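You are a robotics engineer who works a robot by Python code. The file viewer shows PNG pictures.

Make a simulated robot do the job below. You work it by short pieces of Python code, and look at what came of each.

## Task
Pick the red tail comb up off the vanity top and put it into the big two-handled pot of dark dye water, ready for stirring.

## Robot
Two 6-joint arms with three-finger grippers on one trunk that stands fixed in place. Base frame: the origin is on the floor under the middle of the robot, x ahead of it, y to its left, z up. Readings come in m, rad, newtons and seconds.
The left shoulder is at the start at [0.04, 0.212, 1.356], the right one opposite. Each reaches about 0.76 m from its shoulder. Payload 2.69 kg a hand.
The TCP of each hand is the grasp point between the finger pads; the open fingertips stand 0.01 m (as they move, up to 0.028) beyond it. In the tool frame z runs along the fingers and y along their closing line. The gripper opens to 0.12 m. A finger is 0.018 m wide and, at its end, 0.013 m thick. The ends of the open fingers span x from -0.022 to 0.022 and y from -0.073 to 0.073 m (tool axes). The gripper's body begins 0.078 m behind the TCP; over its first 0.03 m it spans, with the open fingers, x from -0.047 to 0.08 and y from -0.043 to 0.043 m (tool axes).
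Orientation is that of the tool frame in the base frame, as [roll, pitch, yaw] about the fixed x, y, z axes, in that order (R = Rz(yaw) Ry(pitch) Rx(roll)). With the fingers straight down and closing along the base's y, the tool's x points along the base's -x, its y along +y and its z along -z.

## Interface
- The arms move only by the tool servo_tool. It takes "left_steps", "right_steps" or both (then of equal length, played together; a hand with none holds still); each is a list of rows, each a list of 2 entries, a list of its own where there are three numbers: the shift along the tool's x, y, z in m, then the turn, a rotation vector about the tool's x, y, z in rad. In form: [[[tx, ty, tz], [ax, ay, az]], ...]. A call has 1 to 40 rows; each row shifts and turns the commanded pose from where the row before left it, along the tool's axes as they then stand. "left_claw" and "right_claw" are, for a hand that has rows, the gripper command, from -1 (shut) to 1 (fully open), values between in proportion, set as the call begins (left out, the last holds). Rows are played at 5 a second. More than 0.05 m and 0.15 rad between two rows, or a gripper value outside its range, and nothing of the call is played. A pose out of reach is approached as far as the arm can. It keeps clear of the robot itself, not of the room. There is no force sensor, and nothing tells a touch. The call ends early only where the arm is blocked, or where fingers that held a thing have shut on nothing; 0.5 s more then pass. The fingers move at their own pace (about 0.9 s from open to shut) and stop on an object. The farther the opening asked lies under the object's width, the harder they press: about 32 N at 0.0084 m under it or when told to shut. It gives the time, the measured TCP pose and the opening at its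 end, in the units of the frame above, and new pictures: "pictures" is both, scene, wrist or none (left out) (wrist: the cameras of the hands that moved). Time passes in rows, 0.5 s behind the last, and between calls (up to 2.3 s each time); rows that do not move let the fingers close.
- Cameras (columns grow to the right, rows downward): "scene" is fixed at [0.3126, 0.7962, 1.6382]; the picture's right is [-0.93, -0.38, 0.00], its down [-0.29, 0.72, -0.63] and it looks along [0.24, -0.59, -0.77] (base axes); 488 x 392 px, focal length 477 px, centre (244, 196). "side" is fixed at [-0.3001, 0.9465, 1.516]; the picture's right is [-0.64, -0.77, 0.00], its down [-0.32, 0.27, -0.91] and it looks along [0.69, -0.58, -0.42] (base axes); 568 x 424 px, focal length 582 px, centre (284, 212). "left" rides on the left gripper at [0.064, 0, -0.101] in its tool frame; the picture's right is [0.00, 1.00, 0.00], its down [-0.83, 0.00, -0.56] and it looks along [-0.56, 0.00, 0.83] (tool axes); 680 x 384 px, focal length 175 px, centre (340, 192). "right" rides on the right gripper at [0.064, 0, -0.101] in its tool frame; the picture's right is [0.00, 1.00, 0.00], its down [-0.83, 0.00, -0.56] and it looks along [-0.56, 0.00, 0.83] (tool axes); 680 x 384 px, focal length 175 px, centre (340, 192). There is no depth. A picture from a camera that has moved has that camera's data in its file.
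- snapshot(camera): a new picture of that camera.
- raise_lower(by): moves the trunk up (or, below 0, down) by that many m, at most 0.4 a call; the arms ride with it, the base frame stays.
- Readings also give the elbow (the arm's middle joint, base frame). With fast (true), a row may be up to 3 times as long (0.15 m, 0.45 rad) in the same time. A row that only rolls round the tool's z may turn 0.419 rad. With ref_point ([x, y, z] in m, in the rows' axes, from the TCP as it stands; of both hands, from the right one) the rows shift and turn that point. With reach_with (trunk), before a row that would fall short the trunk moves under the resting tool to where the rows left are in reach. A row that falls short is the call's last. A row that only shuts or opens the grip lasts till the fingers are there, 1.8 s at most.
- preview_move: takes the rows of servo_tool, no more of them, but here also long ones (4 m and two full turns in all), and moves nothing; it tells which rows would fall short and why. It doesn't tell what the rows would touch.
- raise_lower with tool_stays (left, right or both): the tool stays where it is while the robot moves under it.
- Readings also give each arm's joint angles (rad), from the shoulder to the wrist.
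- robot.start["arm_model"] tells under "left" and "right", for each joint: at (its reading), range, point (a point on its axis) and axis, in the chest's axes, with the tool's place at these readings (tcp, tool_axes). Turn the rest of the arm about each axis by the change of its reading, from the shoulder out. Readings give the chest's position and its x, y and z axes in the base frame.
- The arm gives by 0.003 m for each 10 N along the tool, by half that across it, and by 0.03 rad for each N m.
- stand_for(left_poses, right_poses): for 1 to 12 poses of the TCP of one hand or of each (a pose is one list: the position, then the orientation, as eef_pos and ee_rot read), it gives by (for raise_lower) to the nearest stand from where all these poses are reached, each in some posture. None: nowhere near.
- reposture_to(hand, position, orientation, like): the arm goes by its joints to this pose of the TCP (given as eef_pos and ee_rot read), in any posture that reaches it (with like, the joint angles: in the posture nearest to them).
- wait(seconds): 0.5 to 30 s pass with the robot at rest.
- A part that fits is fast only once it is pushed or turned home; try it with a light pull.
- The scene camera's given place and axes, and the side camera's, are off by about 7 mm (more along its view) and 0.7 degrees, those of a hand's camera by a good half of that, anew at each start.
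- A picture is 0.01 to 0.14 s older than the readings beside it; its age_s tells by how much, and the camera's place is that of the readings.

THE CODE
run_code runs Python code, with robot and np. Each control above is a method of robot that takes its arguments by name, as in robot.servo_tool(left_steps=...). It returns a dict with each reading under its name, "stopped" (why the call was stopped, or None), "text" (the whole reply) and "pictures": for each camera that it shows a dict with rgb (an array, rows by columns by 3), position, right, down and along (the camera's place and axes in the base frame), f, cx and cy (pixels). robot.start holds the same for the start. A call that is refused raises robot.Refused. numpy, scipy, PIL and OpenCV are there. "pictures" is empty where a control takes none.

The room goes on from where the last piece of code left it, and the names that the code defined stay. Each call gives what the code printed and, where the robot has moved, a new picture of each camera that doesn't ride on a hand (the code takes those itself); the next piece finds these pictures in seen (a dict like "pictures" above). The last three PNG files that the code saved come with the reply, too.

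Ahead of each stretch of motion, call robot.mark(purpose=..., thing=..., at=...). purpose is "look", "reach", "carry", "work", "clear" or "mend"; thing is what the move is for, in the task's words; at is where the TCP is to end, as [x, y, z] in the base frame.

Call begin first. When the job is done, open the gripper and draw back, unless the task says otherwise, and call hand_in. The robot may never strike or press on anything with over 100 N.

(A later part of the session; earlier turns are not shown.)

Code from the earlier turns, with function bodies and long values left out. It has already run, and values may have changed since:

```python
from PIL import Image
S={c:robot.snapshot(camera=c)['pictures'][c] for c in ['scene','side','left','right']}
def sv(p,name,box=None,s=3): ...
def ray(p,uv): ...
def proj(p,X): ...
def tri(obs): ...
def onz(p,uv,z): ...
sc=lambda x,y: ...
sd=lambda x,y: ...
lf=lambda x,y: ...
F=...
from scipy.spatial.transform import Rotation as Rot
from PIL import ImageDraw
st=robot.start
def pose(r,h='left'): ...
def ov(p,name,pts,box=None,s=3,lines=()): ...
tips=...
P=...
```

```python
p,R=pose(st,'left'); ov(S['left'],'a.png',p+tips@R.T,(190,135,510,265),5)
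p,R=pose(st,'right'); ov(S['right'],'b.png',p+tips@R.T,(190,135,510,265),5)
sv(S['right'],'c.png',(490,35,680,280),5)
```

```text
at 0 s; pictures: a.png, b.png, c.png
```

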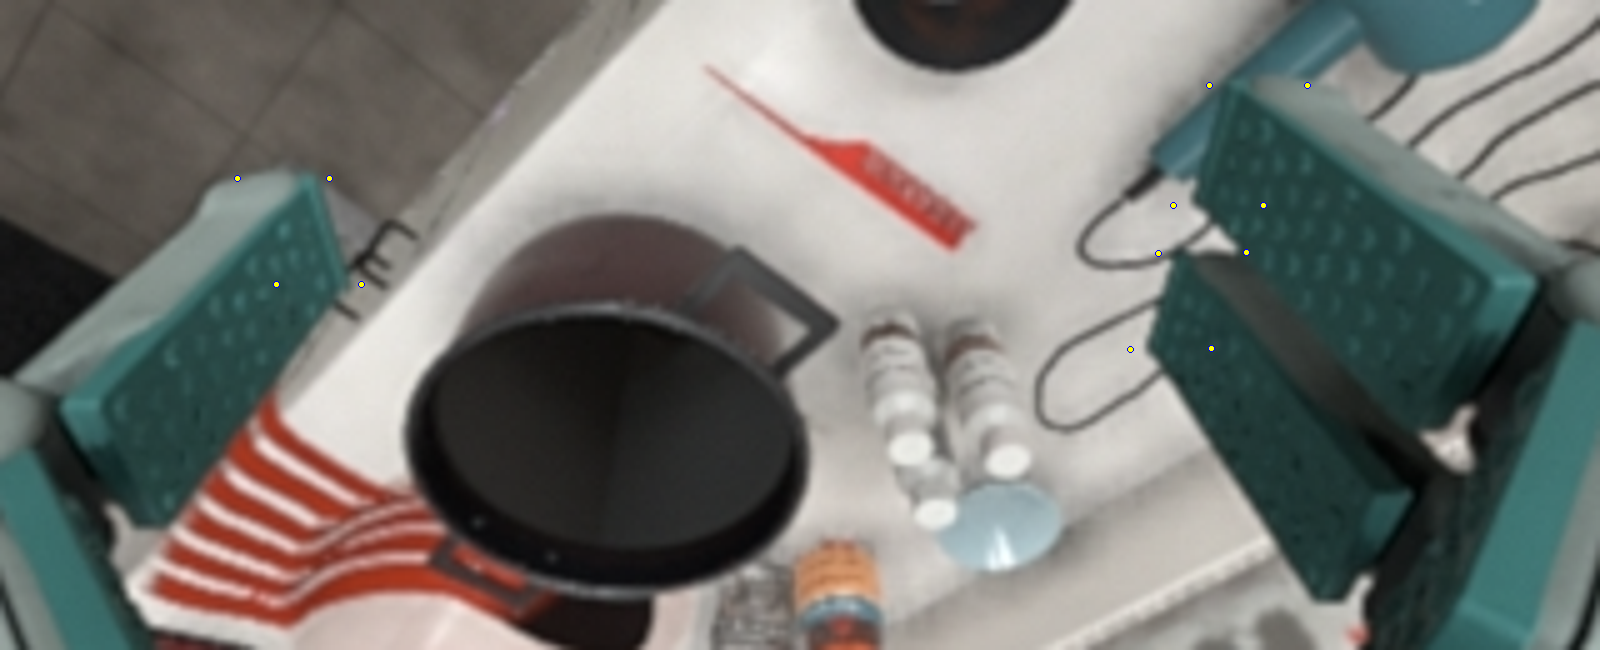

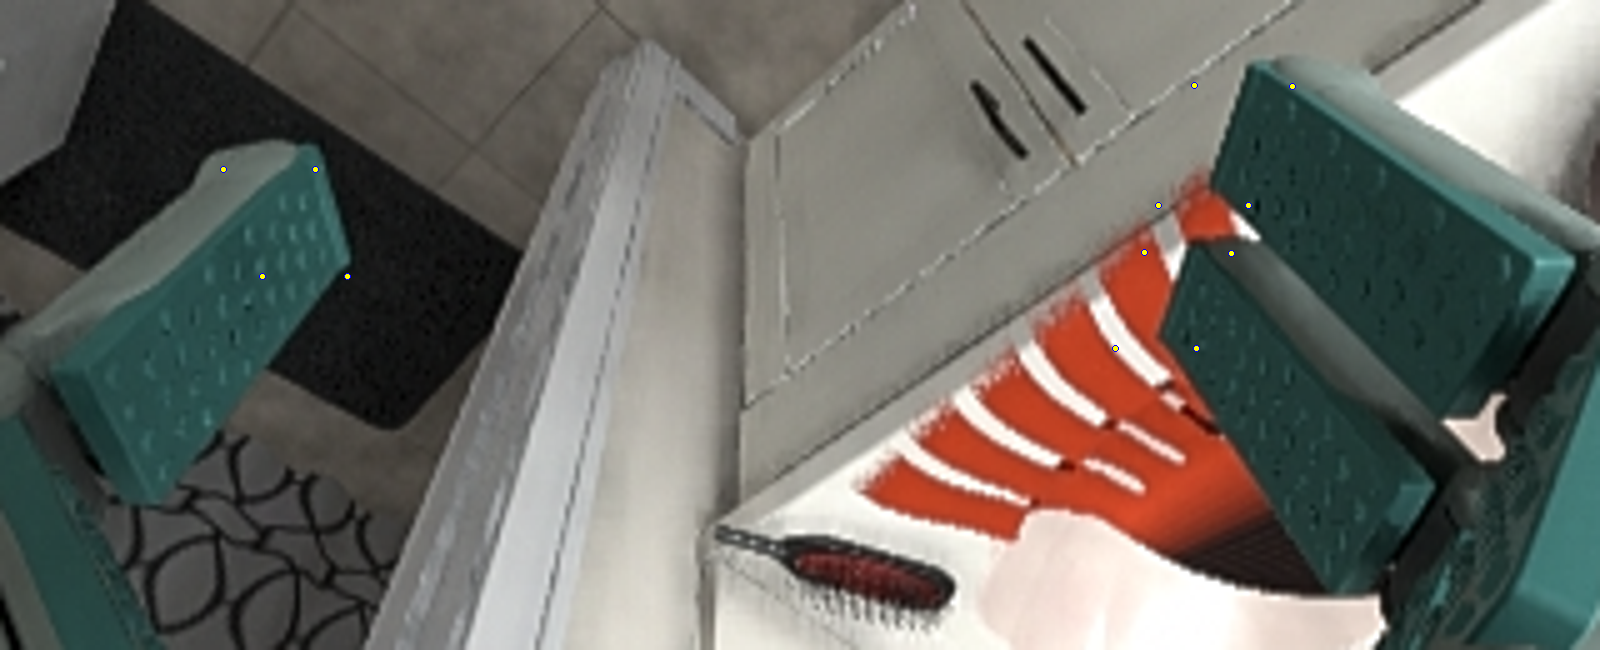

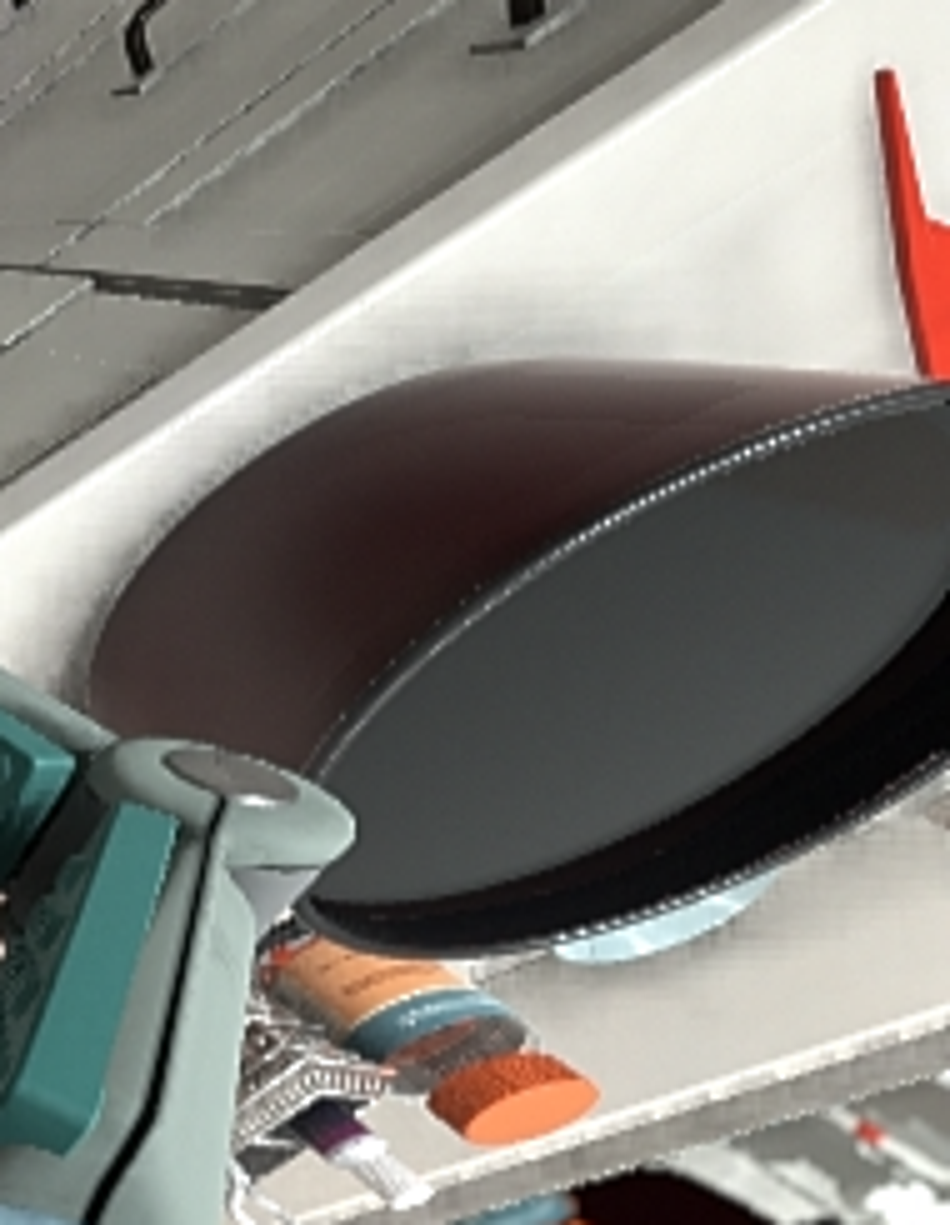

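```python
from scipy.optimize import least_squares
def corr(p,x):
    M=np.stack([p['right'],p['down'],p['along']],1); M2=M@Rot.from_rotvec(x[3:]).as_matrix()
    q=dict(p); q['position']=np.array(p['position'])+M@x[:3]; q['right'],q['down'],q['along']=M2.T
    return q
cams=['scene','side','left','right']
s2=lambda x,y:(100+x/8,125+y/8); d2=lambda x,y:(150+x/9,190+y/9); l2=lambda x,y:(260+x/11,170+y/11); r2=lambda x,y:(490+x/5,35+y/5); h5=lambda x,y:(190+x/5,135+y/5)
OBS={k:[(c,S[c],uv) for c,uv in zip(cams,v)] for k,v in F.items()}
def mk(*v): return [(c,S[c],uv) for c,uv in zip(cams,v) if uv is not None]
OBS['tip'].append(('right',S['right'],r2(884,69)))
OBS['orange'].append(('right',S['right'],r2(533,1112)))
OBS['h1']=mk(s2(1078,1036),d2(712,745),l2(853,155)); OBS['h2']=mk(s2(750,1168),d2(355,745),l2(1078,327))
OBS['h3']=mk(s2(545,80),d2(828,119),l2(172,858)); OBS['h4']=mk(s2(268,172),d2(549,118),l2(375,965))
OBS['riv1']=mk(s2(583,243),d2(777,231),l2(282,765)); OBS['riv2']=mk(s2(377,316),d2(566,228),l2(445,840))
OBS['brush']=mk((524/3,149/3),(922/3,539/3),None,h5(716,533))
KN=[] # cam, pic, uv, X, sigma(px)
pL,RL=pose(st,'left'); pR,RR=pose(st,'right')
TL=lambda *v:pL+RL@np.array(v); TR=lambda *v:pR+RR@np.array(v)
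s3=lambda x,y:(310+x/12,170+y/12); d3=lambda x,y:(220+x/7,80+y/7)
for uv,x in [((205,603),-.022),((410,668),-.004),((492,692),.004),((695,765),.022)]: KN.append(('scene',S['scene'],s3(*uv),TL(x,.072,.01),2.))
for uv,X in [((118,600),TL(-.022,.073,.01)),((255,664),TL(.022,.073,.01)),((631,496),TL(-.009,-.06,.01)),((688,513),TL(.009,-.06,.01)),((1209,277),TR(-.022,.073,.01)),((1478,230),TR(-.009,-.06,.01)),((1516,239),TR(.009,-.06,.01))]: KN.append(('side',S['side'],d3(*uv),X,1.5))
tp=[(.009,-.06),(-.009,-.06),(.022,.06),(.004,.06),(-.004,.06),(-.022,.06)]
for uv,t in zip([(320,175),(349,283),(1230,78),(1193,200),(1175,255),(1147,347)],tp): KN.append(('left',S['left'],h5(*uv),TL(*t,.01),2.))
for uv,t in zip([(319,146),(351,260),(1250,63),(1209,190),(1187,240),(1158,337)],tp): KN.append(('right',S['right'],h5(*uv),TR(*t,.01),2.))
def BA():
    keys=list(OBS); X0=np.array([tri([(p,uv) for c,p,uv in OBS[k]])[0] for k in keys])
    sig=np.array([[.005,.005,.008,.008,.008,.008]]*2+[[.003,.003,.004,.005,.005,.005]]*2)
    def res(v):
        C=v[:24].reshape(4,6); X=v[24:].reshape(-1,3); r=[(C/sig).ravel()]; cache={}
        def g(c,p):
            if id(p) not in cache: cache[id(p)]=corr(p,C[cams.index(c)])
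            return cache[id(p)]
        for k,x in zip(keys,X):
            for c,p,uv in OBS[k]: r.append((proj(g(c,p),x)-uv)/.5)
        for c,p,uv,x,s in KN: r.append((proj(g(c,p),x)-uv)/s)
        return np.concatenate(r)
    o=least_squares(res,np.r_[np.zeros(24),X0.ravel()],x_scale=.01)
    sd_=np.sqrt(np.diag(np.linalg.inv(o.jac.T@o.jac)))
    C=dict(zip(cams,o.x[:24].reshape(4,6))); X=dict(zip(keys,o.x[24:].reshape(-1,3)))
    print('cost',o.cost,len(o.fun)); 
    for c in C: print(c,C[c])
    for k,s in zip(keys,sd_[24:].reshape(-1,3)): print(k,X[k],s)
    return C,X
C,X=BA()
K={c:corr(S[c],C[c]) for c in cams}
rim={'scene':[s2(*a) for a in [(105,600),(1153,520),(690,168),(590,978),(200,362),(1000,275),(1035,800),(215,860)]],
'side':[d2(*a) for a in [(103,400),(1122,365),(640,150),(600,613),(300,200),(1000,215)]],
'left':[l2(*a) for a in [(117,570),(1012,630),(540,282),(600,935),(900,865),(200,755)]]}
def cres(v): return np.array([np.linalg.norm(onz(K[c],uv,v[2])[:2]-v[:2])-v[3] for c in rim for uv in rim[c]])
o=least_squares(cres,[.65,.3,.96,.12]); pot=o.x; print('rim',pot,o.fun)
wat={'scene':[s2(*a) for a in [(700,280),(400,345),(170,650),(950,345)]],'side':[d2(*a) for a in [(660,266),(300,342),(1000,338),(165,445)]],'left':[l2(*a) for a in [(620,825),(190,530),(968,600),(330,725)]],'right':[r2(*a) for a in [(400,900),(700,790),(900,645)]]}
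o=least_squares(lambda v:np.array([np.linalg.norm(onz(K[c],uv,v[0])[:2]-pot[:2])-v[1] for c in wat for uv in wat[c]]),[.93,.115]);print('water',o.x,o.fun)
bowl={'scene':[(730/3,1080/3),(957/3,1080/3),(840/3,970/3),(770/3,995/3),(920/3,1000/3)],'side':[(544/3,1085/3),(764/3,1075/3),(660/3,1010/3),(650/3,1152/3)],'left':[(719/2,252/2),(817/2,240/2),(772/2,196/2),(762/2,298/2)]}
o=least_squares(lambda v:np.array([np.linalg.norm(onz(K[c],uv,v[2])[:2]-v[:2])-v[3] for c in bowl for uv in bowl[c]]),[.38,.5,.89,.07]);bw=o.x;print('bowl',o.x,o.fun)
```

```text
cost 13.497915483870944 164
scene [-0.0035 -0.0013  0.0015 -0.0057 -0.0108 -0.0002]
side [-0.0011  0.0022  0.001   0.0016  0.0064 -0.0057]
left [-0.0007  0.0003  0.004   0.0013  0.0007  0.003 ]
right [-0.0033  0.0018  0.006  -0.0013 -0.0013 -0.0037]
tip [0.4492 0.3793 0.8208] [0.0016 0.0015 0.0022]
spine_end [0.5787 0.543  0.8228] [0.0021 0.0017 0.0028]
teeth_end [0.558  0.5574 0.8201] [0.002  0.0017 0.0028]
shoulder [0.4985 0.4793 0.819 ] [0.0018 0.0016 0.0027]
cap1 [0.6437 0.5019 0.9418] [0.0022 0.0016 0.0024]
cap2 [0.6545 0.5627 0.9418] [0.0022 0.0017 0.0024]
cap3 [0.7006 0.5228 0.9407] [0.0024 0.0017 0.0025]
orange [0.8975 0.4794 0.9373] [0.0028 0.0019 0.0025]
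h1 [0.5052 0.4    0.9358] [0.0016 0.0013 0.0022]
h2 [0.5569 0.4559 0.9338] [0.0018 0.0014 0.0022]
h3 [0.7505 0.1873 0.9392] [0.0034 0.0024 0.003 ]
h4 [0.802  0.2425 0.9378] [0.0035 0.0023 0.0031]
riv1 [0.7205 0.2257 0.9279] [0.0031 0.0022 0.003 ]
riv2 [0.7558 0.2689 0.9286] [0.0032 0.0021 0.003 ]
brush [ 0.9755 -0.2364  0.8244] [0.0046 0.0026 0.0037]
rim [0.6544 0.3228 0.9471 0.1225] [-0.002   0.001   0.0001 -0.0014  0.0004 -0.0022  0.0003 -0.0004 -0.0023
  0.0009 -0.0011  0.0034  0.003   0.0003  0.0009 -0.0038  0.      0.0015
  0.0045 -0.003 ]
water [0.9154 0.1126] [ 0.0008  0.0019 -0.      0.0023  0.0044  0.0001  0.0056  0.0003 -0.0016
  0.001  -0.0036 -0.0053  0.0006 -0.0057 -0.0009]
bowl [0.3747 0.5165 0.871  0.0611] [ 0.0006 -0.0006 -0.0002 -0.0004  0.0006  0.001   0.0005  0.0009  0.0005
 -0.0006 -0.0011  0.     -0.0013]
at 0 s; pictures: none, as the robot has not moved
```

```python
AM=st['arm_model']['left']; q0=np.array(AM['at']); rng=np.array(AM['range']); idx=[0,1,3,4,5,6]
chest0=np.array([0,0,1.3565])
def FK(q,dz=0,allp=False):
    R=np.eye(3); t=np.zeros(3); pts=[]
    for i in range(7):
        a=np.array(AM['axis'][i]); p=np.array(AM['point'][i]); pts.append(R@p+t+chest0+[0,0,dz])
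        Ri=Rot.from_rotvec(a*(q[i]-q0[i])).as_matrix(); t=t+R@(p-Ri@p); R=R@Ri
    out=(R@np.array(AM['tcp'])+t+chest0+[0,0,dz], R@np.array(AM['tool_axes']).T)
    return out+(pts,) if allp else out
def IK(p,R,dz,qi):
    def f(v):
        q=np.zeros(7);q[idx]=v; a,b=FK(q,dz); return np.r_[a-p,.2*Rot.from_matrix(b@R.T).as_rotvec()]
    o=least_squares(f,np.clip(qi[idx],rng[idx,0]+1e-4,rng[idx,1]-1e-4),bounds=(rng[idx,0],rng[idx,1]),max_nfev=60); q=np.zeros(7);q[idx]=o.x
    return q,np.linalg.norm(o.fun)
R0=np.diag([-1.,1,-1])
def RH(yaw,tilt=0): return Rot.from_euler('z',yaw,degrees=True).as_matrix()@Rot.from_euler('y',tilt,degrees=True).as_matrix()@R0
def follow(pa,ya,ta,pb,yb,tb,dz,q,n=12):
    em=0
    for s in np.linspace(0,1,n+1)[1:]:
        q,e=IK(pa+(pb-pa)*s,RH(ya+(yb-ya)*s,ta+(tb-ta)*s),dz,q); em=max(em,e)
    return q,round(e,4),round(em,4)
u=(X['spine_end']-X['tip'])*[1,1,0]; Lc=np.linalg.norm(u); u/=Lc; n=np.array([-u[1],u[0],0]); print(Lc,np.degrees(np.arctan2(u[1],u[0])))
g=X['tip']+u*.052+n*.02; g[2]=.845
for dz in(-.18,-.24):
  for nm,yg in(('A',43),('B',-137)):
    qg,e,em=follow(pL+[0,0,dz],0,0,g,yg,0,dz,q0); print(dz,nm,'grasp',qg.round(2),e,em)
    ql,e,em=follow(g,yg,0,g+[0,0,.18],yg,0,dz,qg,4); print('   lift',ql.round(2),e,em)
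    for az in(-30,-15,0,10):
        th=56; d=np.array([np.cos(np.radians(az)),np.sin(np.radians(az)),0])
        yb,tb=(180+az,th) if nm=='A' else (az,-th)
        tipp=np.r_[pot[:2],.822+.157*np.sin(np.radians(th))]+d*.108; pb=tipp-RH(yb,tb)[:,2]*.025
        q,e,em=follow(g+[0,0,.18],yg,0,pb,yb,tb,dz,ql); print('   ',az,q.round(2),e,em)
```

```text
0.20866505717231004 51.66915056811752
-0.18 A grasp [-1.15  2.56  0.    1.29  2.77 -0.59  0.51] 0.0258 0.0258
   lift [-0.82  2.57  0.    1.14  2.75 -1.11  0.48] 0.0085 0.0085
    -30 [-1.07  2.57  0.    1.57  2.16  0.7   3.  ] 0.1602 0.1709
    -15 [-1.05  2.57  0.    1.56  2.33  0.65  3.  ] 0.158 0.158
    0 [-1.04  2.57  0.    1.55  2.51  0.59  3.  ] 0.1563 0.1563
    10 [-1.03  2.57  0.    1.53  2.63  0.54  3.  ] 0.1554 0.1554
-0.18 B grasp [-1.15  2.56  0.    1.29  2.77 -0.59 -2.63] 0.0259 0.0259
   lift [-0.82  2.57  0.    1.14  2.75 -1.11 -2.66] 0.0085 0.0085
    -30 [-1.15  2.57  0.    1.19  1.46  0.72  0.84] 0.1302 0.1709
    -15 [-1.15  2.57  0.    1.2   1.61  0.63  0.85] 0.1308 0.1482
    0 [-1.15  2.57  0.    1.21  1.77  0.55  0.84] 0.1331 0.1331
    10 [-1.15  2.57  0.    1.22  1.9   0.49  0.81] 0.1357 0.1357
-0.24 A grasp [-1.1   2.57  0.    1.15  2.84 -0.84  0.43] 0.0071 0.0071
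   lift [-0.71  2.57  0.    1.08  2.75 -1.25  0.47] 0.0163 0.0163
    -30 [-0.95  2.57  0.    1.62  2.19  0.65  3.  ] 0.1545 0.1649
    -15 [-0.94  2.57  0.    1.6   2.36  0.59  3.  ] 0.1507 0.1507
    0 [-0.92  2.57  0.    1.57  2.53  0.52  3.  ] 0.1475 0.1475
    10 [-0.91  2.57  0.    1.55  2.66  0.47  3.  ] 0.146 0.146
-0.24 B grasp [-1.1   2.57  0.    1.15  2.84 -0.84 -2.71] 0.0072 0.0072
   lift [-0.71  2.57  0.    1.08  2.75 -1.25 -2.67] 0.0163 0.0163
    -30 [-1.13  2.57  0.    1.09  1.36  0.79  1.  ] 0.12 0.1649
    -15 [-1.11  2.57  0.    1.13  1.49  0.66  1.  ] 0.1213 0.149
    0 [-1.09  2.57  0.    1.17  1.65  0.54  0.97] 0.1247 0.1303
    10 [-0.91  2.57  0.    1.55 -0.48 -0.47  3.  ] 0.146 0.146
at 0 s; pictures: none, as the robot has not moved
```

```python
rs=np.random.RandomState(0)
def allIK(p,R,dz,N=25):
    sols=[]
    for i in range(N):
        q,e=IK(p,R,dz,rs.uniform(rng[:,0],rng[:,1]))
        if e<5e-4 and not any(np.abs(q-s).max()<.05 for s in sols): sols.append(q)
    return sols
import time;t0=time.time()
for dz in(-.12,-.2):
  for nm,yg in(('A',43),):
    for q in allIK(g,RH(yg),dz): print(dz,nm,'grasp',q.round(2),FK(q,dz,True)[2][3].round(2))
    for az in(-15,10):
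        th=56; d=np.array([np.cos(np.radians(az)),np.sin(np.radians(az)),0])
        yb,tb=(180+az,th) if nm=='A' else (az,-th)
        tipp=np.r_[pot[:2],.822+.157*np.sin(np.radians(th))]+d*.108; pb=tipp-RH(yb,tb)[:,2]*.025
        print('  az',az,pb,pb-RH(yb,tb)[:,2]*.2204)
        for q in allIK(pb,RH(yb,tb),dz,12): print('     ',q.round(2),FK(q,dz,True)[2][3].round(2))
print(time.time()-t0)
```

```text
-0.12 A grasp [ 0.77  0.48  0.    0.83 -2.8   1.66 -2.71] [0.24 0.35 1.07]
-0.12 A grasp [ 0.77  0.48  0.    0.83  0.34 -1.66  0.43] [0.24 0.35 1.07]
  az -15 [0.7387 0.3003 0.9661] [0.5622 0.3475 1.0894]
  az 10 [0.7404 0.338  0.9661] [0.5604 0.3063 1.0894]
-0.2 A grasp [ 0.83  0.53  0.    1.06 -2.77  1.93 -2.66] [0.24 0.36 1.01]
-0.2 A grasp [ 0.83  0.53  0.    1.05  0.38 -1.93  0.48] [0.24 0.36 1.01]
  az -15 [0.7387 0.3003 0.9661] [0.5622 0.3475 1.0894]
  az 10 [0.7404 0.338  0.9661] [0.5604 0.3063 1.0894]
1.8513433933258057
at 0 s; pictures: none, as the robot has not moved
```

```python
dz=-.15
qg,e=IK(g,RH(-137),dz,np.array([.8,.5,0,1,.38,-1.8,-2.66]));print('grasp',qg,e)
for az in(-15,0,10):
  for th in (58,62):
    d=np.array([np.cos(np.radians(az)),np.sin(np.radians(az)),0])
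    tipp=np.r_[pot[:2],.822+.157*np.sin(np.radians(th))]+d*.10; pb=tipp-RH(az,-th)[:,2]*.025
    print(az,th,*IK(pb,RH(az,-th),dz,np.array([1,.2,0,.7,0,-.8,0.])))
for z,tl in((.97,10),(.97,15),(.98,15)):
    pre=X['tip']+u*.045+n*.04; pre[2]=z
    qp,e=IK(pre-[0,0,dz],RH(-135,tl),0,qg);print('pre',pre,qp,e)
for s in np.linspace(0,1,11):
    p,R,pts=FK(q0+(qp-q0)*s,0,True); print(p,R[:,2],pts[3])
def eul(R): return Rot.from_matrix(R).as_euler('xyz').tolist()
print(robot.stand_for(left_poses=[list(g)+eul(RH(-137)),list(pb)+eul(RH(10,-62))])['text'])
print(robot.preview_move(left_steps=[[(RL.T@(pre-[0,0,dz]-pL)).tolist(),Rot.from_matrix(RL.T@RH(-135,15)).as_rotvec().tolist()]])['text'])
```

```text
grasp [ 0.779   0.5043  0.      0.9377  0.3587 -1.77   -2.687 ] 1.6784168479701306e-11
-15 58 [ 1.2359  0.2556  0.      0.2096  0.8353 -0.6361 -0.9294] 0.0065938796233730584
-15 62 [ 1.2169  0.2652  0.      0.2096  0.9703 -0.6038 -1.0445] 0.002340679385615413
0 58 [ 1.1528  0.2135  0.      0.3966  0.3952 -0.5765 -0.3665] 1.2096023128903684e-10
0 62 [ 1.0552  0.2195  0.      0.5621  0.4126 -0.5738 -0.346 ] 7.482091189486431e-11
10 58 [ 1.1233  0.1788  0.      0.4659  0.0541 -0.5833  0.0273] 1.7571798830012514e-13
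10 62 [ 1.0376  0.1807  0.      0.607   0.0495 -0.57    0.048 ] 1.161709768922084e-12
pre [0.4458 0.4394 0.97  ] [ 0.6703  0.7063  0.      1.5385  0.5899 -2.0071 -2.441 ] 0.02043566238893679
pre [0.4458 0.4394 0.97  ] [ 0.633   0.6949  0.      1.6295  0.5299 -2.0071 -2.4184] 0.01388812316056395
pre [0.4458 0.4394 0.98  ] [ 0.638   0.7174  0.      1.6449  0.5646 -2.0071 -2.4057] 0.018122033724036465
[0.3315 0.4072 1.2268] [ 0.0002  0.0001 -1.    ] [0.1073 0.4423 1.527 ]
[0.3318 0.4375 1.2235] [ 0.0559  0.021  -0.9982] [0.0872 0.4671 1.4956]
[0.334  0.4641 1.2155] [ 0.1085  0.0447 -0.9931] [0.0729 0.486  1.4589]
[0.3385 0.486  1.2036] [ 0.1555  0.0695 -0.9854] [0.0654 0.4985 1.4187]
[0.346  0.5022 1.189 ] [ 0.195   0.0938 -0.9763] [0.0652 0.5045 1.3769]
[0.3567 0.5118 1.173 ] [ 0.2259  0.1159 -0.9672] [0.0725 0.5037 1.3355]
[0.3705 0.5141 1.157 ] [ 0.2477  0.1343 -0.9595] [0.0868 0.4962 1.2964]
[0.3872 0.5087 1.1424] [ 0.2605  0.1481 -0.9541] [0.1075 0.4822 1.2615]
[0.4062 0.4953 1.1309] [ 0.265   0.1564 -0.9515] [0.1332 0.4619 1.2323]
[0.4265 0.4742 1.1239] [ 0.2623  0.1594 -0.9517] [0.1625 0.4358 1.2101]
[0.4469 0.4457 1.1225] [ 0.2536  0.1574 -0.9544] [0.1936 0.4046 1.1957]
by: None
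every row is in reach
at 0 s; pictures: scene, side
```

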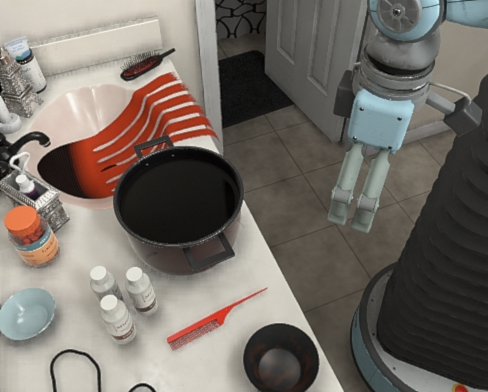

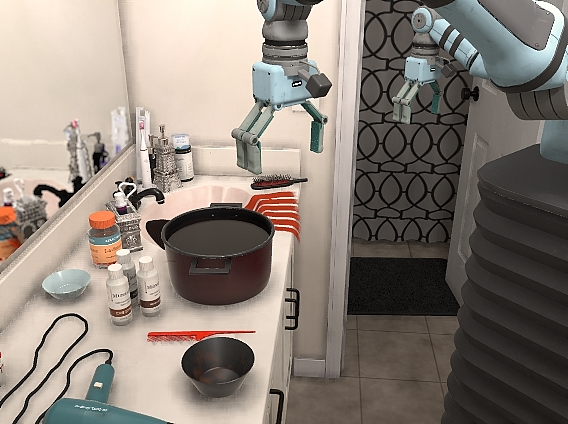

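```python
def placep(az,th,r,h=0):
    d=np.array([np.cos(np.radians(az)),np.sin(np.radians(az)),0]); R=RH(az,-th)
    return np.r_[pot[:2],.822+h+.157*np.sin(np.radians(th))]+d*r-R[:,2]*.025,R
G=list(g)+eul(RH(-137))
print('grasp',robot.stand_for(left_poses=[G])['text'])
for th in(58,62,66,70):
    for r in(.10,.08,.06):
        p,R=placep(10,th,r); w=p-R[:,2]*.2204
        print(th,r,round(np.hypot(w[0]-.04,w[1]-.212),3),round(w[2],3),robot.stand_for(left_poses=[list(p)+eul(R)])['text'],robot.stand_for(left_poses=[G,list(p)+eul(R)])['text'])
```

```text
grasp by: -0.2
58 0.1 0.516 1.085 by: None by: None
58 0.08 0.496 1.085 by: -0.2 by: -0.2
58 0.06 0.476 1.085 by: -0.2 by: -0.2
62 0.1 0.508 1.076 by: -0.3 by: None
62 0.08 0.488 1.076 by: -0.3 by: -0.2
62 0.06 0.468 1.076 by: -0.3 by: -0.2
66 0.1 0.5 1.065 by: -0.3 by: None
66 0.08 0.48 1.065 by: -0.3 by: -0.2
66 0.06 0.46 1.065 by: -0.3 by: -0.2
70 0.1 0.494 1.053 by: -0.3 by: -0.2
70 0.08 0.474 1.053 by: -0.3 by: -0.2
70 0.06 0.454 1.053 by: -0.3 by: -0.2
at 0 s; pictures: scene, side
```

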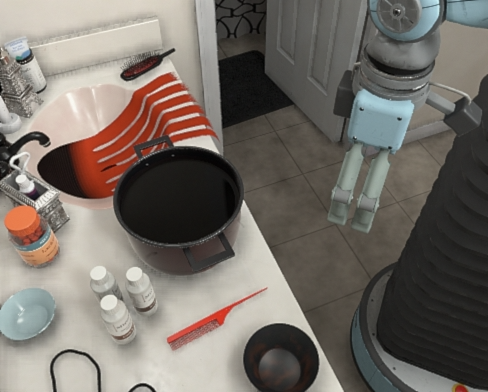

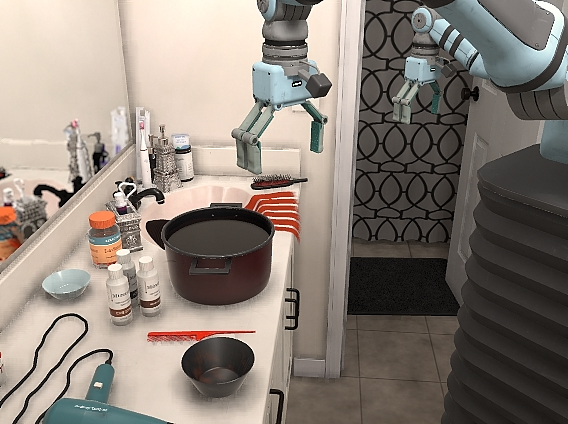

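```python
print(robot.preview_move(right_steps=[[[-.003,0,0],[0,0,0]]]*12)['text'])
def row(pa,Ra,pb,Rb): return [(Ra.T@(pb-pa)).tolist(),Rot.from_matrix(Ra.T@Rb).as_rotvec().tolist()]
for dz in(-.1,-.15,-.2):
    print(dz,robot.preview_move(left_steps=[row(pL,RL,g-[0,0,dz],RH(-137))])['text'])
```

```text
right hand would fall short: row 9, 11 (row 9: the arm is stretched; short by 0.005 m and 0.0 rad; no clear posture reaches the last pose from here; it does with the tool turned by [0.0, -0.262, 0.0] rad about the base axes; with reach_with the robot looks for a place from which the rows are in reach)
-0.1 left hand would fall short: row 1 (row 1: joint 1, 2 at its end (1 is at the shoulder); short by 0.091 m and 0.681 rad; another posture of the arm reaches the last pose; with reach_with the robot looks for a place from which the rows are in reach)
-0.15 left hand would fall short: row 1 (row 1: joint 1, 2 at its end (1 is at the shoulder); short by 0.051 m and 0.454 rad; another posture of the arm reaches the last pose; with reach_with the robot looks for a place from which the rows are in reach)
-0.2 left hand would fall short: row 1 (row 1: joint 2 at its end (1 is at the shoulder); short by 0.029 m and 0.314 rad; another posture of the arm reaches the last pose; with reach_with the robot looks for a place from which the rows are in reach)
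at 0 s; pictures: scene, side
```

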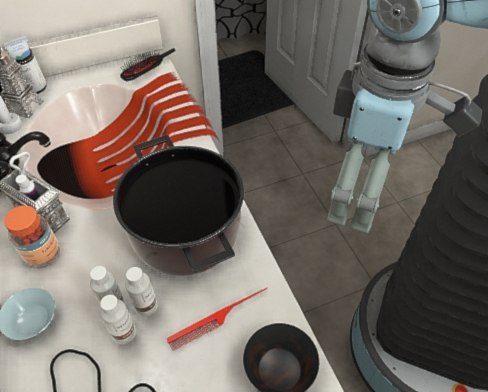

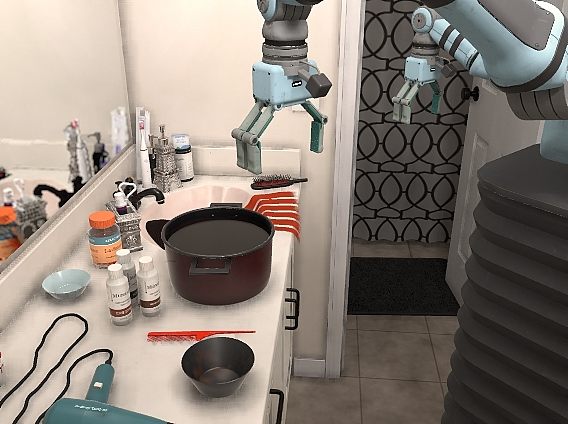

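```python
dz=-.16
for z,tl in((.92,15),(.93,22),(.925,18)):
    pre=X['tip']+u*.005+n*.04; pre[2]=z
    qp,e=IK(pre-[0,0,dz],RH(-137,tl),0,qg);print('pre',pre,qp,e)
for s in np.linspace(0,1,6):
    p,R,pts=FK(q0+(qp-q0)*s,0,True); print(p,R[:,2],pts[3])
```

```text
pre [0.421 0.408 0.92 ] [ 0.4669  0.6605  0.      1.7972  0.5326 -2.0071 -2.3359] 0.008133702263192665
pre [0.421 0.408 0.93 ] [ 0.4286  0.6446  0.      1.9149  0.4327 -2.0071 -2.3208] 0.004394143285768909
pre [0.421 0.408 0.925] [ 0.4504  0.6573  0.      1.8505  0.4959 -2.0071 -2.3255] 0.006804535170207928
[0.3315 0.4072 1.2268] [ 0.0002  0.0001 -1.    ] [0.1073 0.4423 1.527 ]
[0.3243 0.4549 1.1982] [ 0.062   0.0396 -0.9973] [0.0764 0.4872 1.4543]
[0.3325 0.482  1.1595] [ 0.1318  0.0896 -0.9872] [0.067  0.5048 1.3679]
[0.3553 0.4843 1.1212] [ 0.1941  0.1398 -0.971 ] [0.0816 0.4935 1.2815]
[0.3875 0.4603 1.093 ] [ 0.2361  0.1796 -0.955 ] [0.1172 0.4542 1.2084]
[0.4211 0.4105 1.0823] [ 0.2514  0.1983 -0.9474] [0.1658 0.391  1.1598]
at 0 s; pictures: none, as the robot has not moved
```

```python
dz=-.11
print(IK(g,RH(-137),dz,qg))
for s_,z,tl in((.01,.92,5),(.01,.93,15),(.01,.92,12),(.01,.915,12)):
    pre=X['tip']+u*s_+n*.035; pre[2]=z
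    qp,e=IK(pre-[0,0,dz],RH(-137,tl),0,qg);print('pre',pre,qp,e)
# clearance model
def boxpts(x,y,z,st_=.004):
    a=[np.linspace(l,h,max(2,int((h-l)/st_)+1)) for l,h in(x,y,z)]; G=np.stack(np.meshgrid(*a,indexing='ij'),-1)
    m=np.ones(G.shape[:3],bool); m[1:-1,1:-1,1:-1]=False; return G[m]
def ext(w): return .028-.06+np.sqrt(.06**2-(w/2+.013-.03)**2)
def handpts(w):
    e=ext(w); P={}
    f=[]
    for sg,xx in((1,.022),(-1,.009)):
        f.append(boxpts((-xx,xx),(w/2,w/2+.013),(e-.04,e))*[1,sg,1])
        f.append(boxpts((-xx-.003,xx+.003),(w/2,w/2+.023),(e-.057,e-.038))*[1,sg,1])
        for t in np.linspace(0,1,8):
            y=(w/2+.013)*(1-t)+.03*t; z=(e-.048)*(1-t)-.08*t
            f.append(boxpts((-xx,xx),(y-.012,y+.01),(z-.004,z+.004))*[1,sg,1])
    P['fing']=np.vstack(f); P['body']=boxpts((-.047,.035),(-.043,.043),(-.135,-.078)); P['cam']=boxpts((.035,.092),(-.02,.02),(-.135,-.085)); P['wrist']=boxpts((-.055,.05),(-.05,.05),(-.26,-.135),.008)
    return P
ZT=.818
def dseg(P,a,b):
    t=np.clip((P-a)@(b-a)/((b-a)@(b-a)),0,1); return np.linalg.norm(P-a-t[:,None]*(b-a),axis=1)
def dcyl(P,c,r,top): return np.hypot(np.maximum(np.linalg.norm(P[:,:2]-c[:2],axis=1)-r,0),np.maximum(P[:,2]-top,0))
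def clear(P):
    rr=np.linalg.norm(P[:,:2]-pot[:2],axis=1); hd=X['h3']-X['h1']; hd*=.05/np.linalg.norm(hd)
    return dict(pot=np.hypot(np.maximum(np.abs(rr-.118)-.005,0),np.maximum(P[:,2]-pot[2]-.003,0)).min(),
      handle=min(dseg(P,X['h1'],X['h2']).min(),dseg(P,X['h1'],X['h1']+hd).min(),dseg(P,X['h2'],X['h2']+hd).min()),
      bowl=dcyl(P,bw,bw[3],bw[2]).min(),bottles=min(dcyl(P,X[k],.021,.943).min() for k in('cap1','cap2','cap3')),water=dcyl(P,pot,.113,.916).min())
def hclear(p,R,w): return {k:round(float(v),3) for k,v in clear(p+np.vstack(list(handpts(w).values()))@R.T).items()}
for h in(.11,.06,.03,0): print(hclear(pre+[0,0,h],RH(-137,12),.12))
print(hclear(g,RH(-137),.056))
```

```text
(array([ 0.7751,  0.4764,  0.    ,  0.7877,  0.3344, -1.619 , -2.7209]), np.float64(1.0333429089945358e-08))
pre [0.428  0.4089 0.92  ] [ 0.5486  0.5708  0.      1.4878  0.485  -1.9815 -2.4678] 7.858884967437691e-07
pre [0.428  0.4089 0.93  ] [ 0.445   0.5773  0.      1.7     0.4106 -1.9373 -2.4005] 6.014305258404071e-09
pre [0.428  0.4089 0.92  ] [ 0.4631  0.5715  0.      1.6303  0.4311 -1.9306 -2.4211] 1.3892066233977315e-10
pre [0.428  0.4089 0.915 ] [ 0.455   0.5675  0.      1.6222  0.4259 -1.9153 -2.4237] 2.754725341712463e-11
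{'pot': 0.082, 'handle': 0.088, 'bowl': 0.142, 'bottles': 0.193, 'water': 0.117}
{'pot': 0.048, 'handle': 0.043, 'bowl': 0.092, 'bottles': 0.179, 'water': 0.076}
{'pot': 0.044, 'handle': 0.027, 'bowl': 0.062, 'bottles': 0.174, 'water': 0.059}
{'pot': 0.038, 'handle': 0.032, 'bowl': 0.032, 'bottles': 0.158, 'water': 0.054}
{'pot': 0.039, 'handle': 0.006, 'bowl': 0.011, 'bottles': 0.078, 'water': 0.049}
at 0 s; pictures: none, as the robot has not moved
```

```python
pre=X['tip']+u*.01+n*.035; pre[2]=.92; Rpre=RH(-137,12)
qp,e=IK(pre+[0,0,.11],Rpre,0,qg)
robot.mark(purpose='reach',thing='red tail comb',at=g.tolist())
r1=robot.reposture_to(hand='left',position=(pre+[0,0,.11]).tolist(),orientation=eul(Rpre),like=qp.tolist()); print(r1['text'])
def snaps(): return {c:robot.snapshot(camera=c)['pictures'][c] for c in ['scene','side','left']}
S1=snaps(); sv(S1['left'],'a.png',s=2.5)
```

```text
t: 2.7
left_eef_pos: [0.4282, 0.4087, 1.029]
left_ee_rot: [-3.137, -0.212, 0.745]
left_width: 0.1199
left_joint angles: [0.466, 0.567, 0.0, 1.632, 0.421, -1.937, -2.428]
left_elbow: [0.1772, 0.3691, 1.1464]
right_eef_pos: [0.5527, -0.2126, 1.1358]
right_ee_rot: [3.141, 0.0, 3.141]
right_width: 0.1201
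right_joint angles: [1.218, -0.002, 0.0, 0.791, -0.002, -2.009, 0.0]
right_elbow: [0.3266, -0.2098, 1.2824]
trunk travel left (down, up): [-0.483, 0.014]
chest position: [-0.0009, 0.0006, 1.3562]
chest axes: [[1.0, 0.0, -0.0002], [0.0, 1.0, -0.0001], [0.0002, 0.0001, 1.0]]
at 3 s; pictures: scene, side, a.png
```

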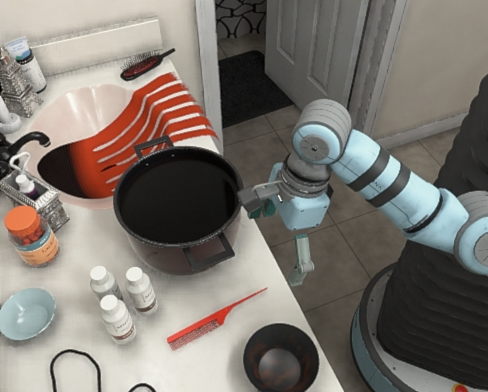

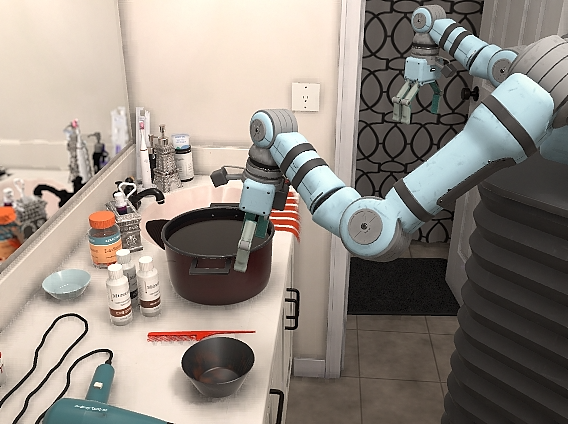

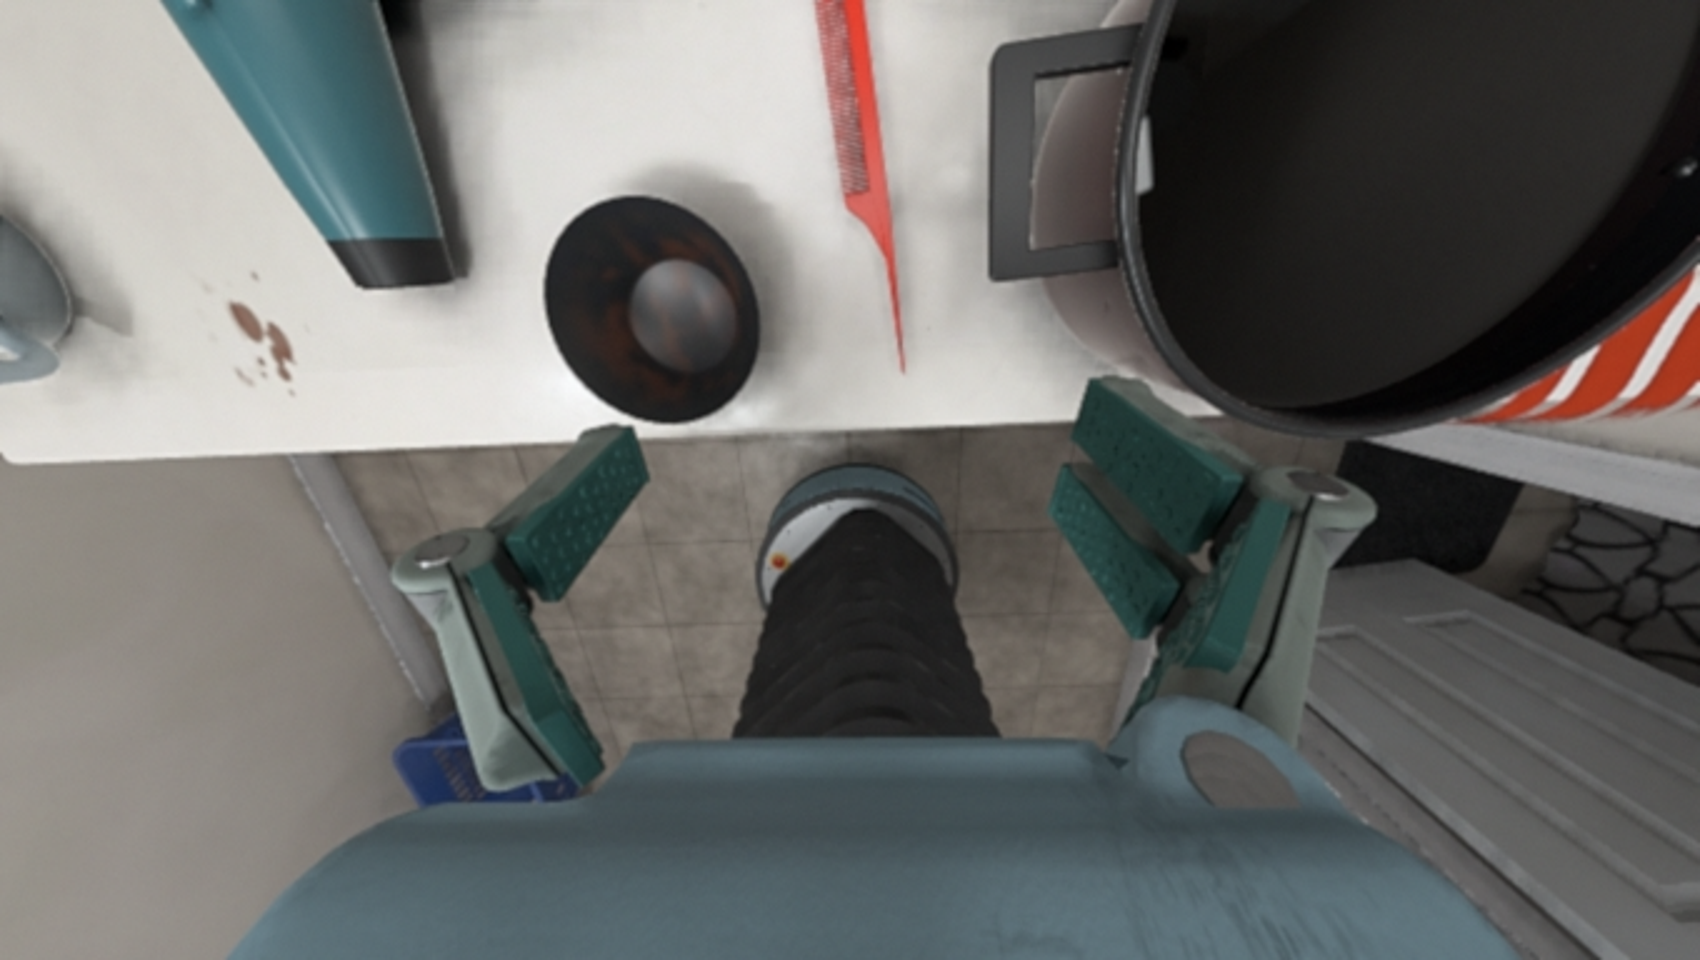

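```python
def circ(c,r,z): a=np.linspace(0,2*np.pi,90); return np.c_[c[0]+r*np.cos(a),c[1]+r*np.sin(a),np.full(90,z)]
ov(corr(S1['left'],C['left']),'a.png',[X[k] for k in('tip','shoulder','h1','h2','riv1')],(200,0,680,190),3.5,[circ(pot,pot[3],pot[2]),circ(bw,bw[3],bw[2])])
sv(S1['side'],'b.png',(195,130,305,285),8); sv(S1['scene'],'c.png',(230,150,345,295),8)
p1,R1=pose(r1); print(R1.T@(S1['left']['position']-p1),R1.T@S1['left']['right'],R1.T@S1['left']['along'])
print(RL.T@(S['left']['position']-pL),RL.T@S['left']['right'],RL.T@S['left']['along'])
print(robot.snapshot(camera='left')['text'])
```

```text
[ 0.0641  0.0001 -0.1018] [-0.0042  1.      0.0027] [-0.5566 -0.0045  0.8307]
[ 0.0647 -0.0004 -0.1008] [-0.0052  1.      0.0007] [-0.5558 -0.0035  0.8313]
taken
at 3 s; pictures: a.png, b.png, c.png
```

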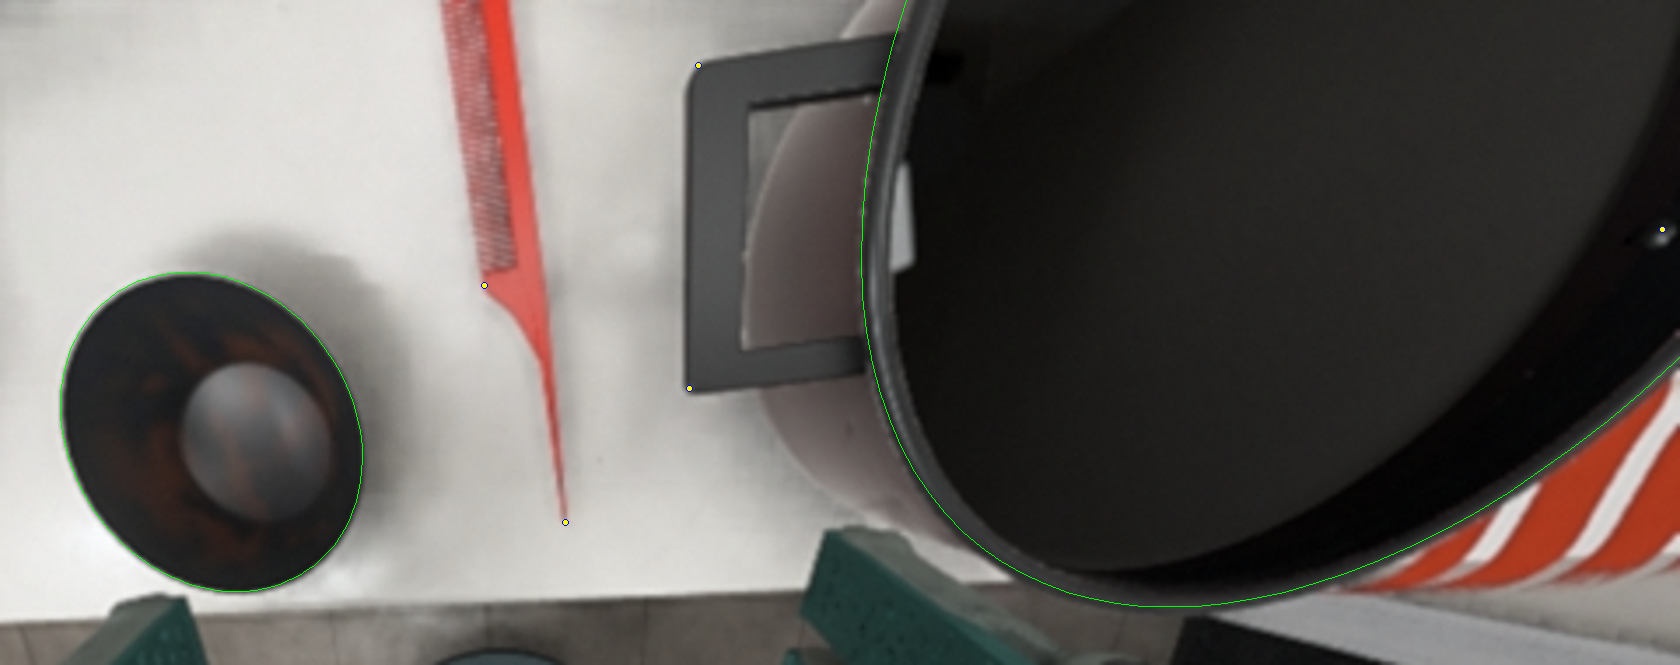

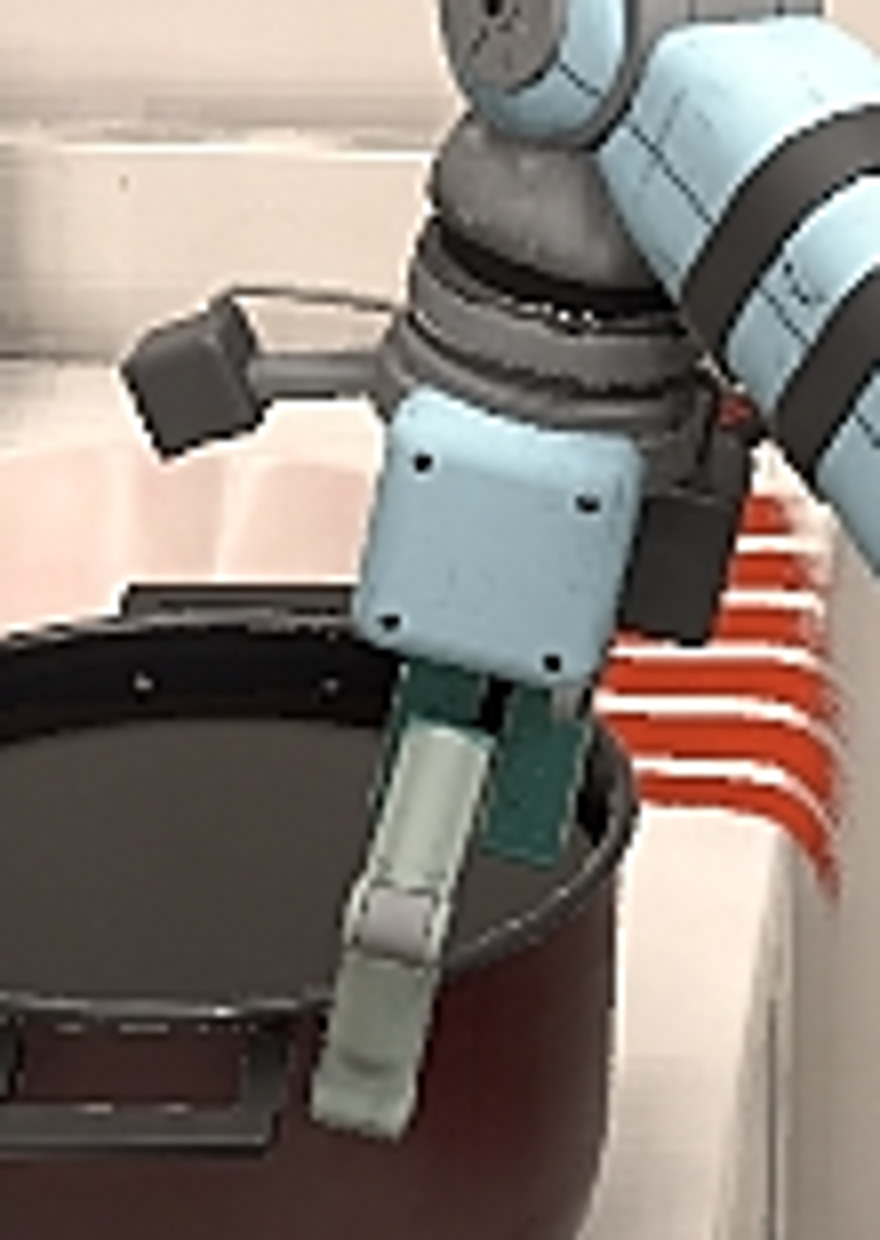

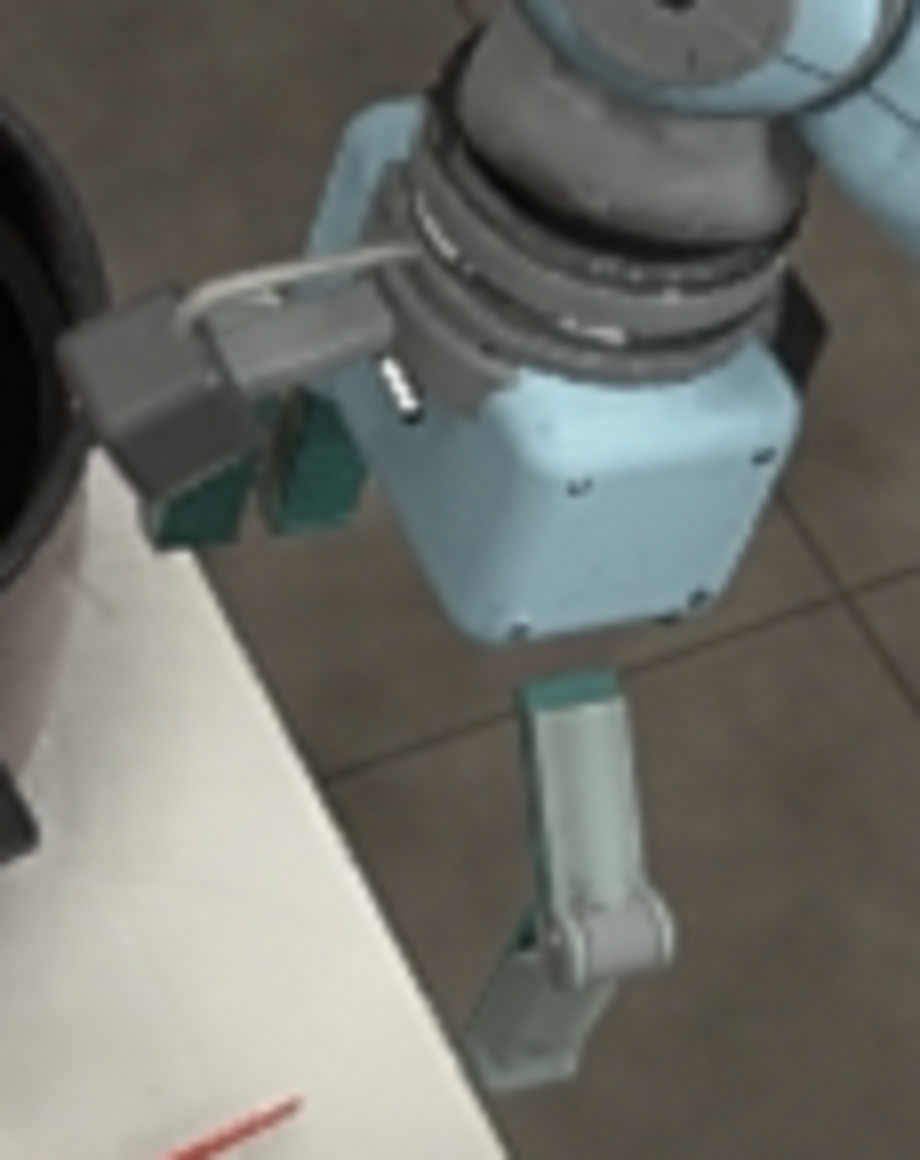

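```python
r2_=robot.raise_lower(by=-.11); print(r2_['text'])
S2=snaps(); p2,R2=pose(r2_)
ov(corr(S2['left'],C['left']),'a.png',[X[k] for k in('tip','shoulder','h1')],None,2.5,[circ(bw,bw[3],bw[2])])
sv(S2['left'],'b.png',(310,0,420,150),8)
ov(corr(S2['side'],C['side']),'c.png',p2+tips@R2.T,(140,190,310,370),7)
```

```text
t: 4.6
left_eef_pos: [0.4283, 0.4091, 0.9211]
left_ee_rot: [-3.14, -0.211, 0.749]
left_width: 0.1199
left_joint angles: [0.466, 0.572, 0.0, 1.635, 0.428, -1.937, -2.423]
left_elbow: [0.1746, 0.3716, 1.0379]
right_eef_pos: [0.5519, -0.2114, 1.0264]
right_ee_rot: [3.141, 0.0, 3.141]
right_width: 0.1201
right_joint angles: [1.22, 0.0, 0.0, 0.789, 0.0, -2.011, 0.0]
right_elbow: [0.3248, -0.2134, 1.1705]
trunk travel left (down, up): [-0.373, 0.124]
chest position: [0.0004, -0.0004, 1.2447]
chest axes: [[1.0, 0.0, 0.0], [0.0, 1.0, -0.0002], [0.0, 0.0002, 1.0]]
at 5 s; pictures: scene, side, a.png, b.png, c.png
```

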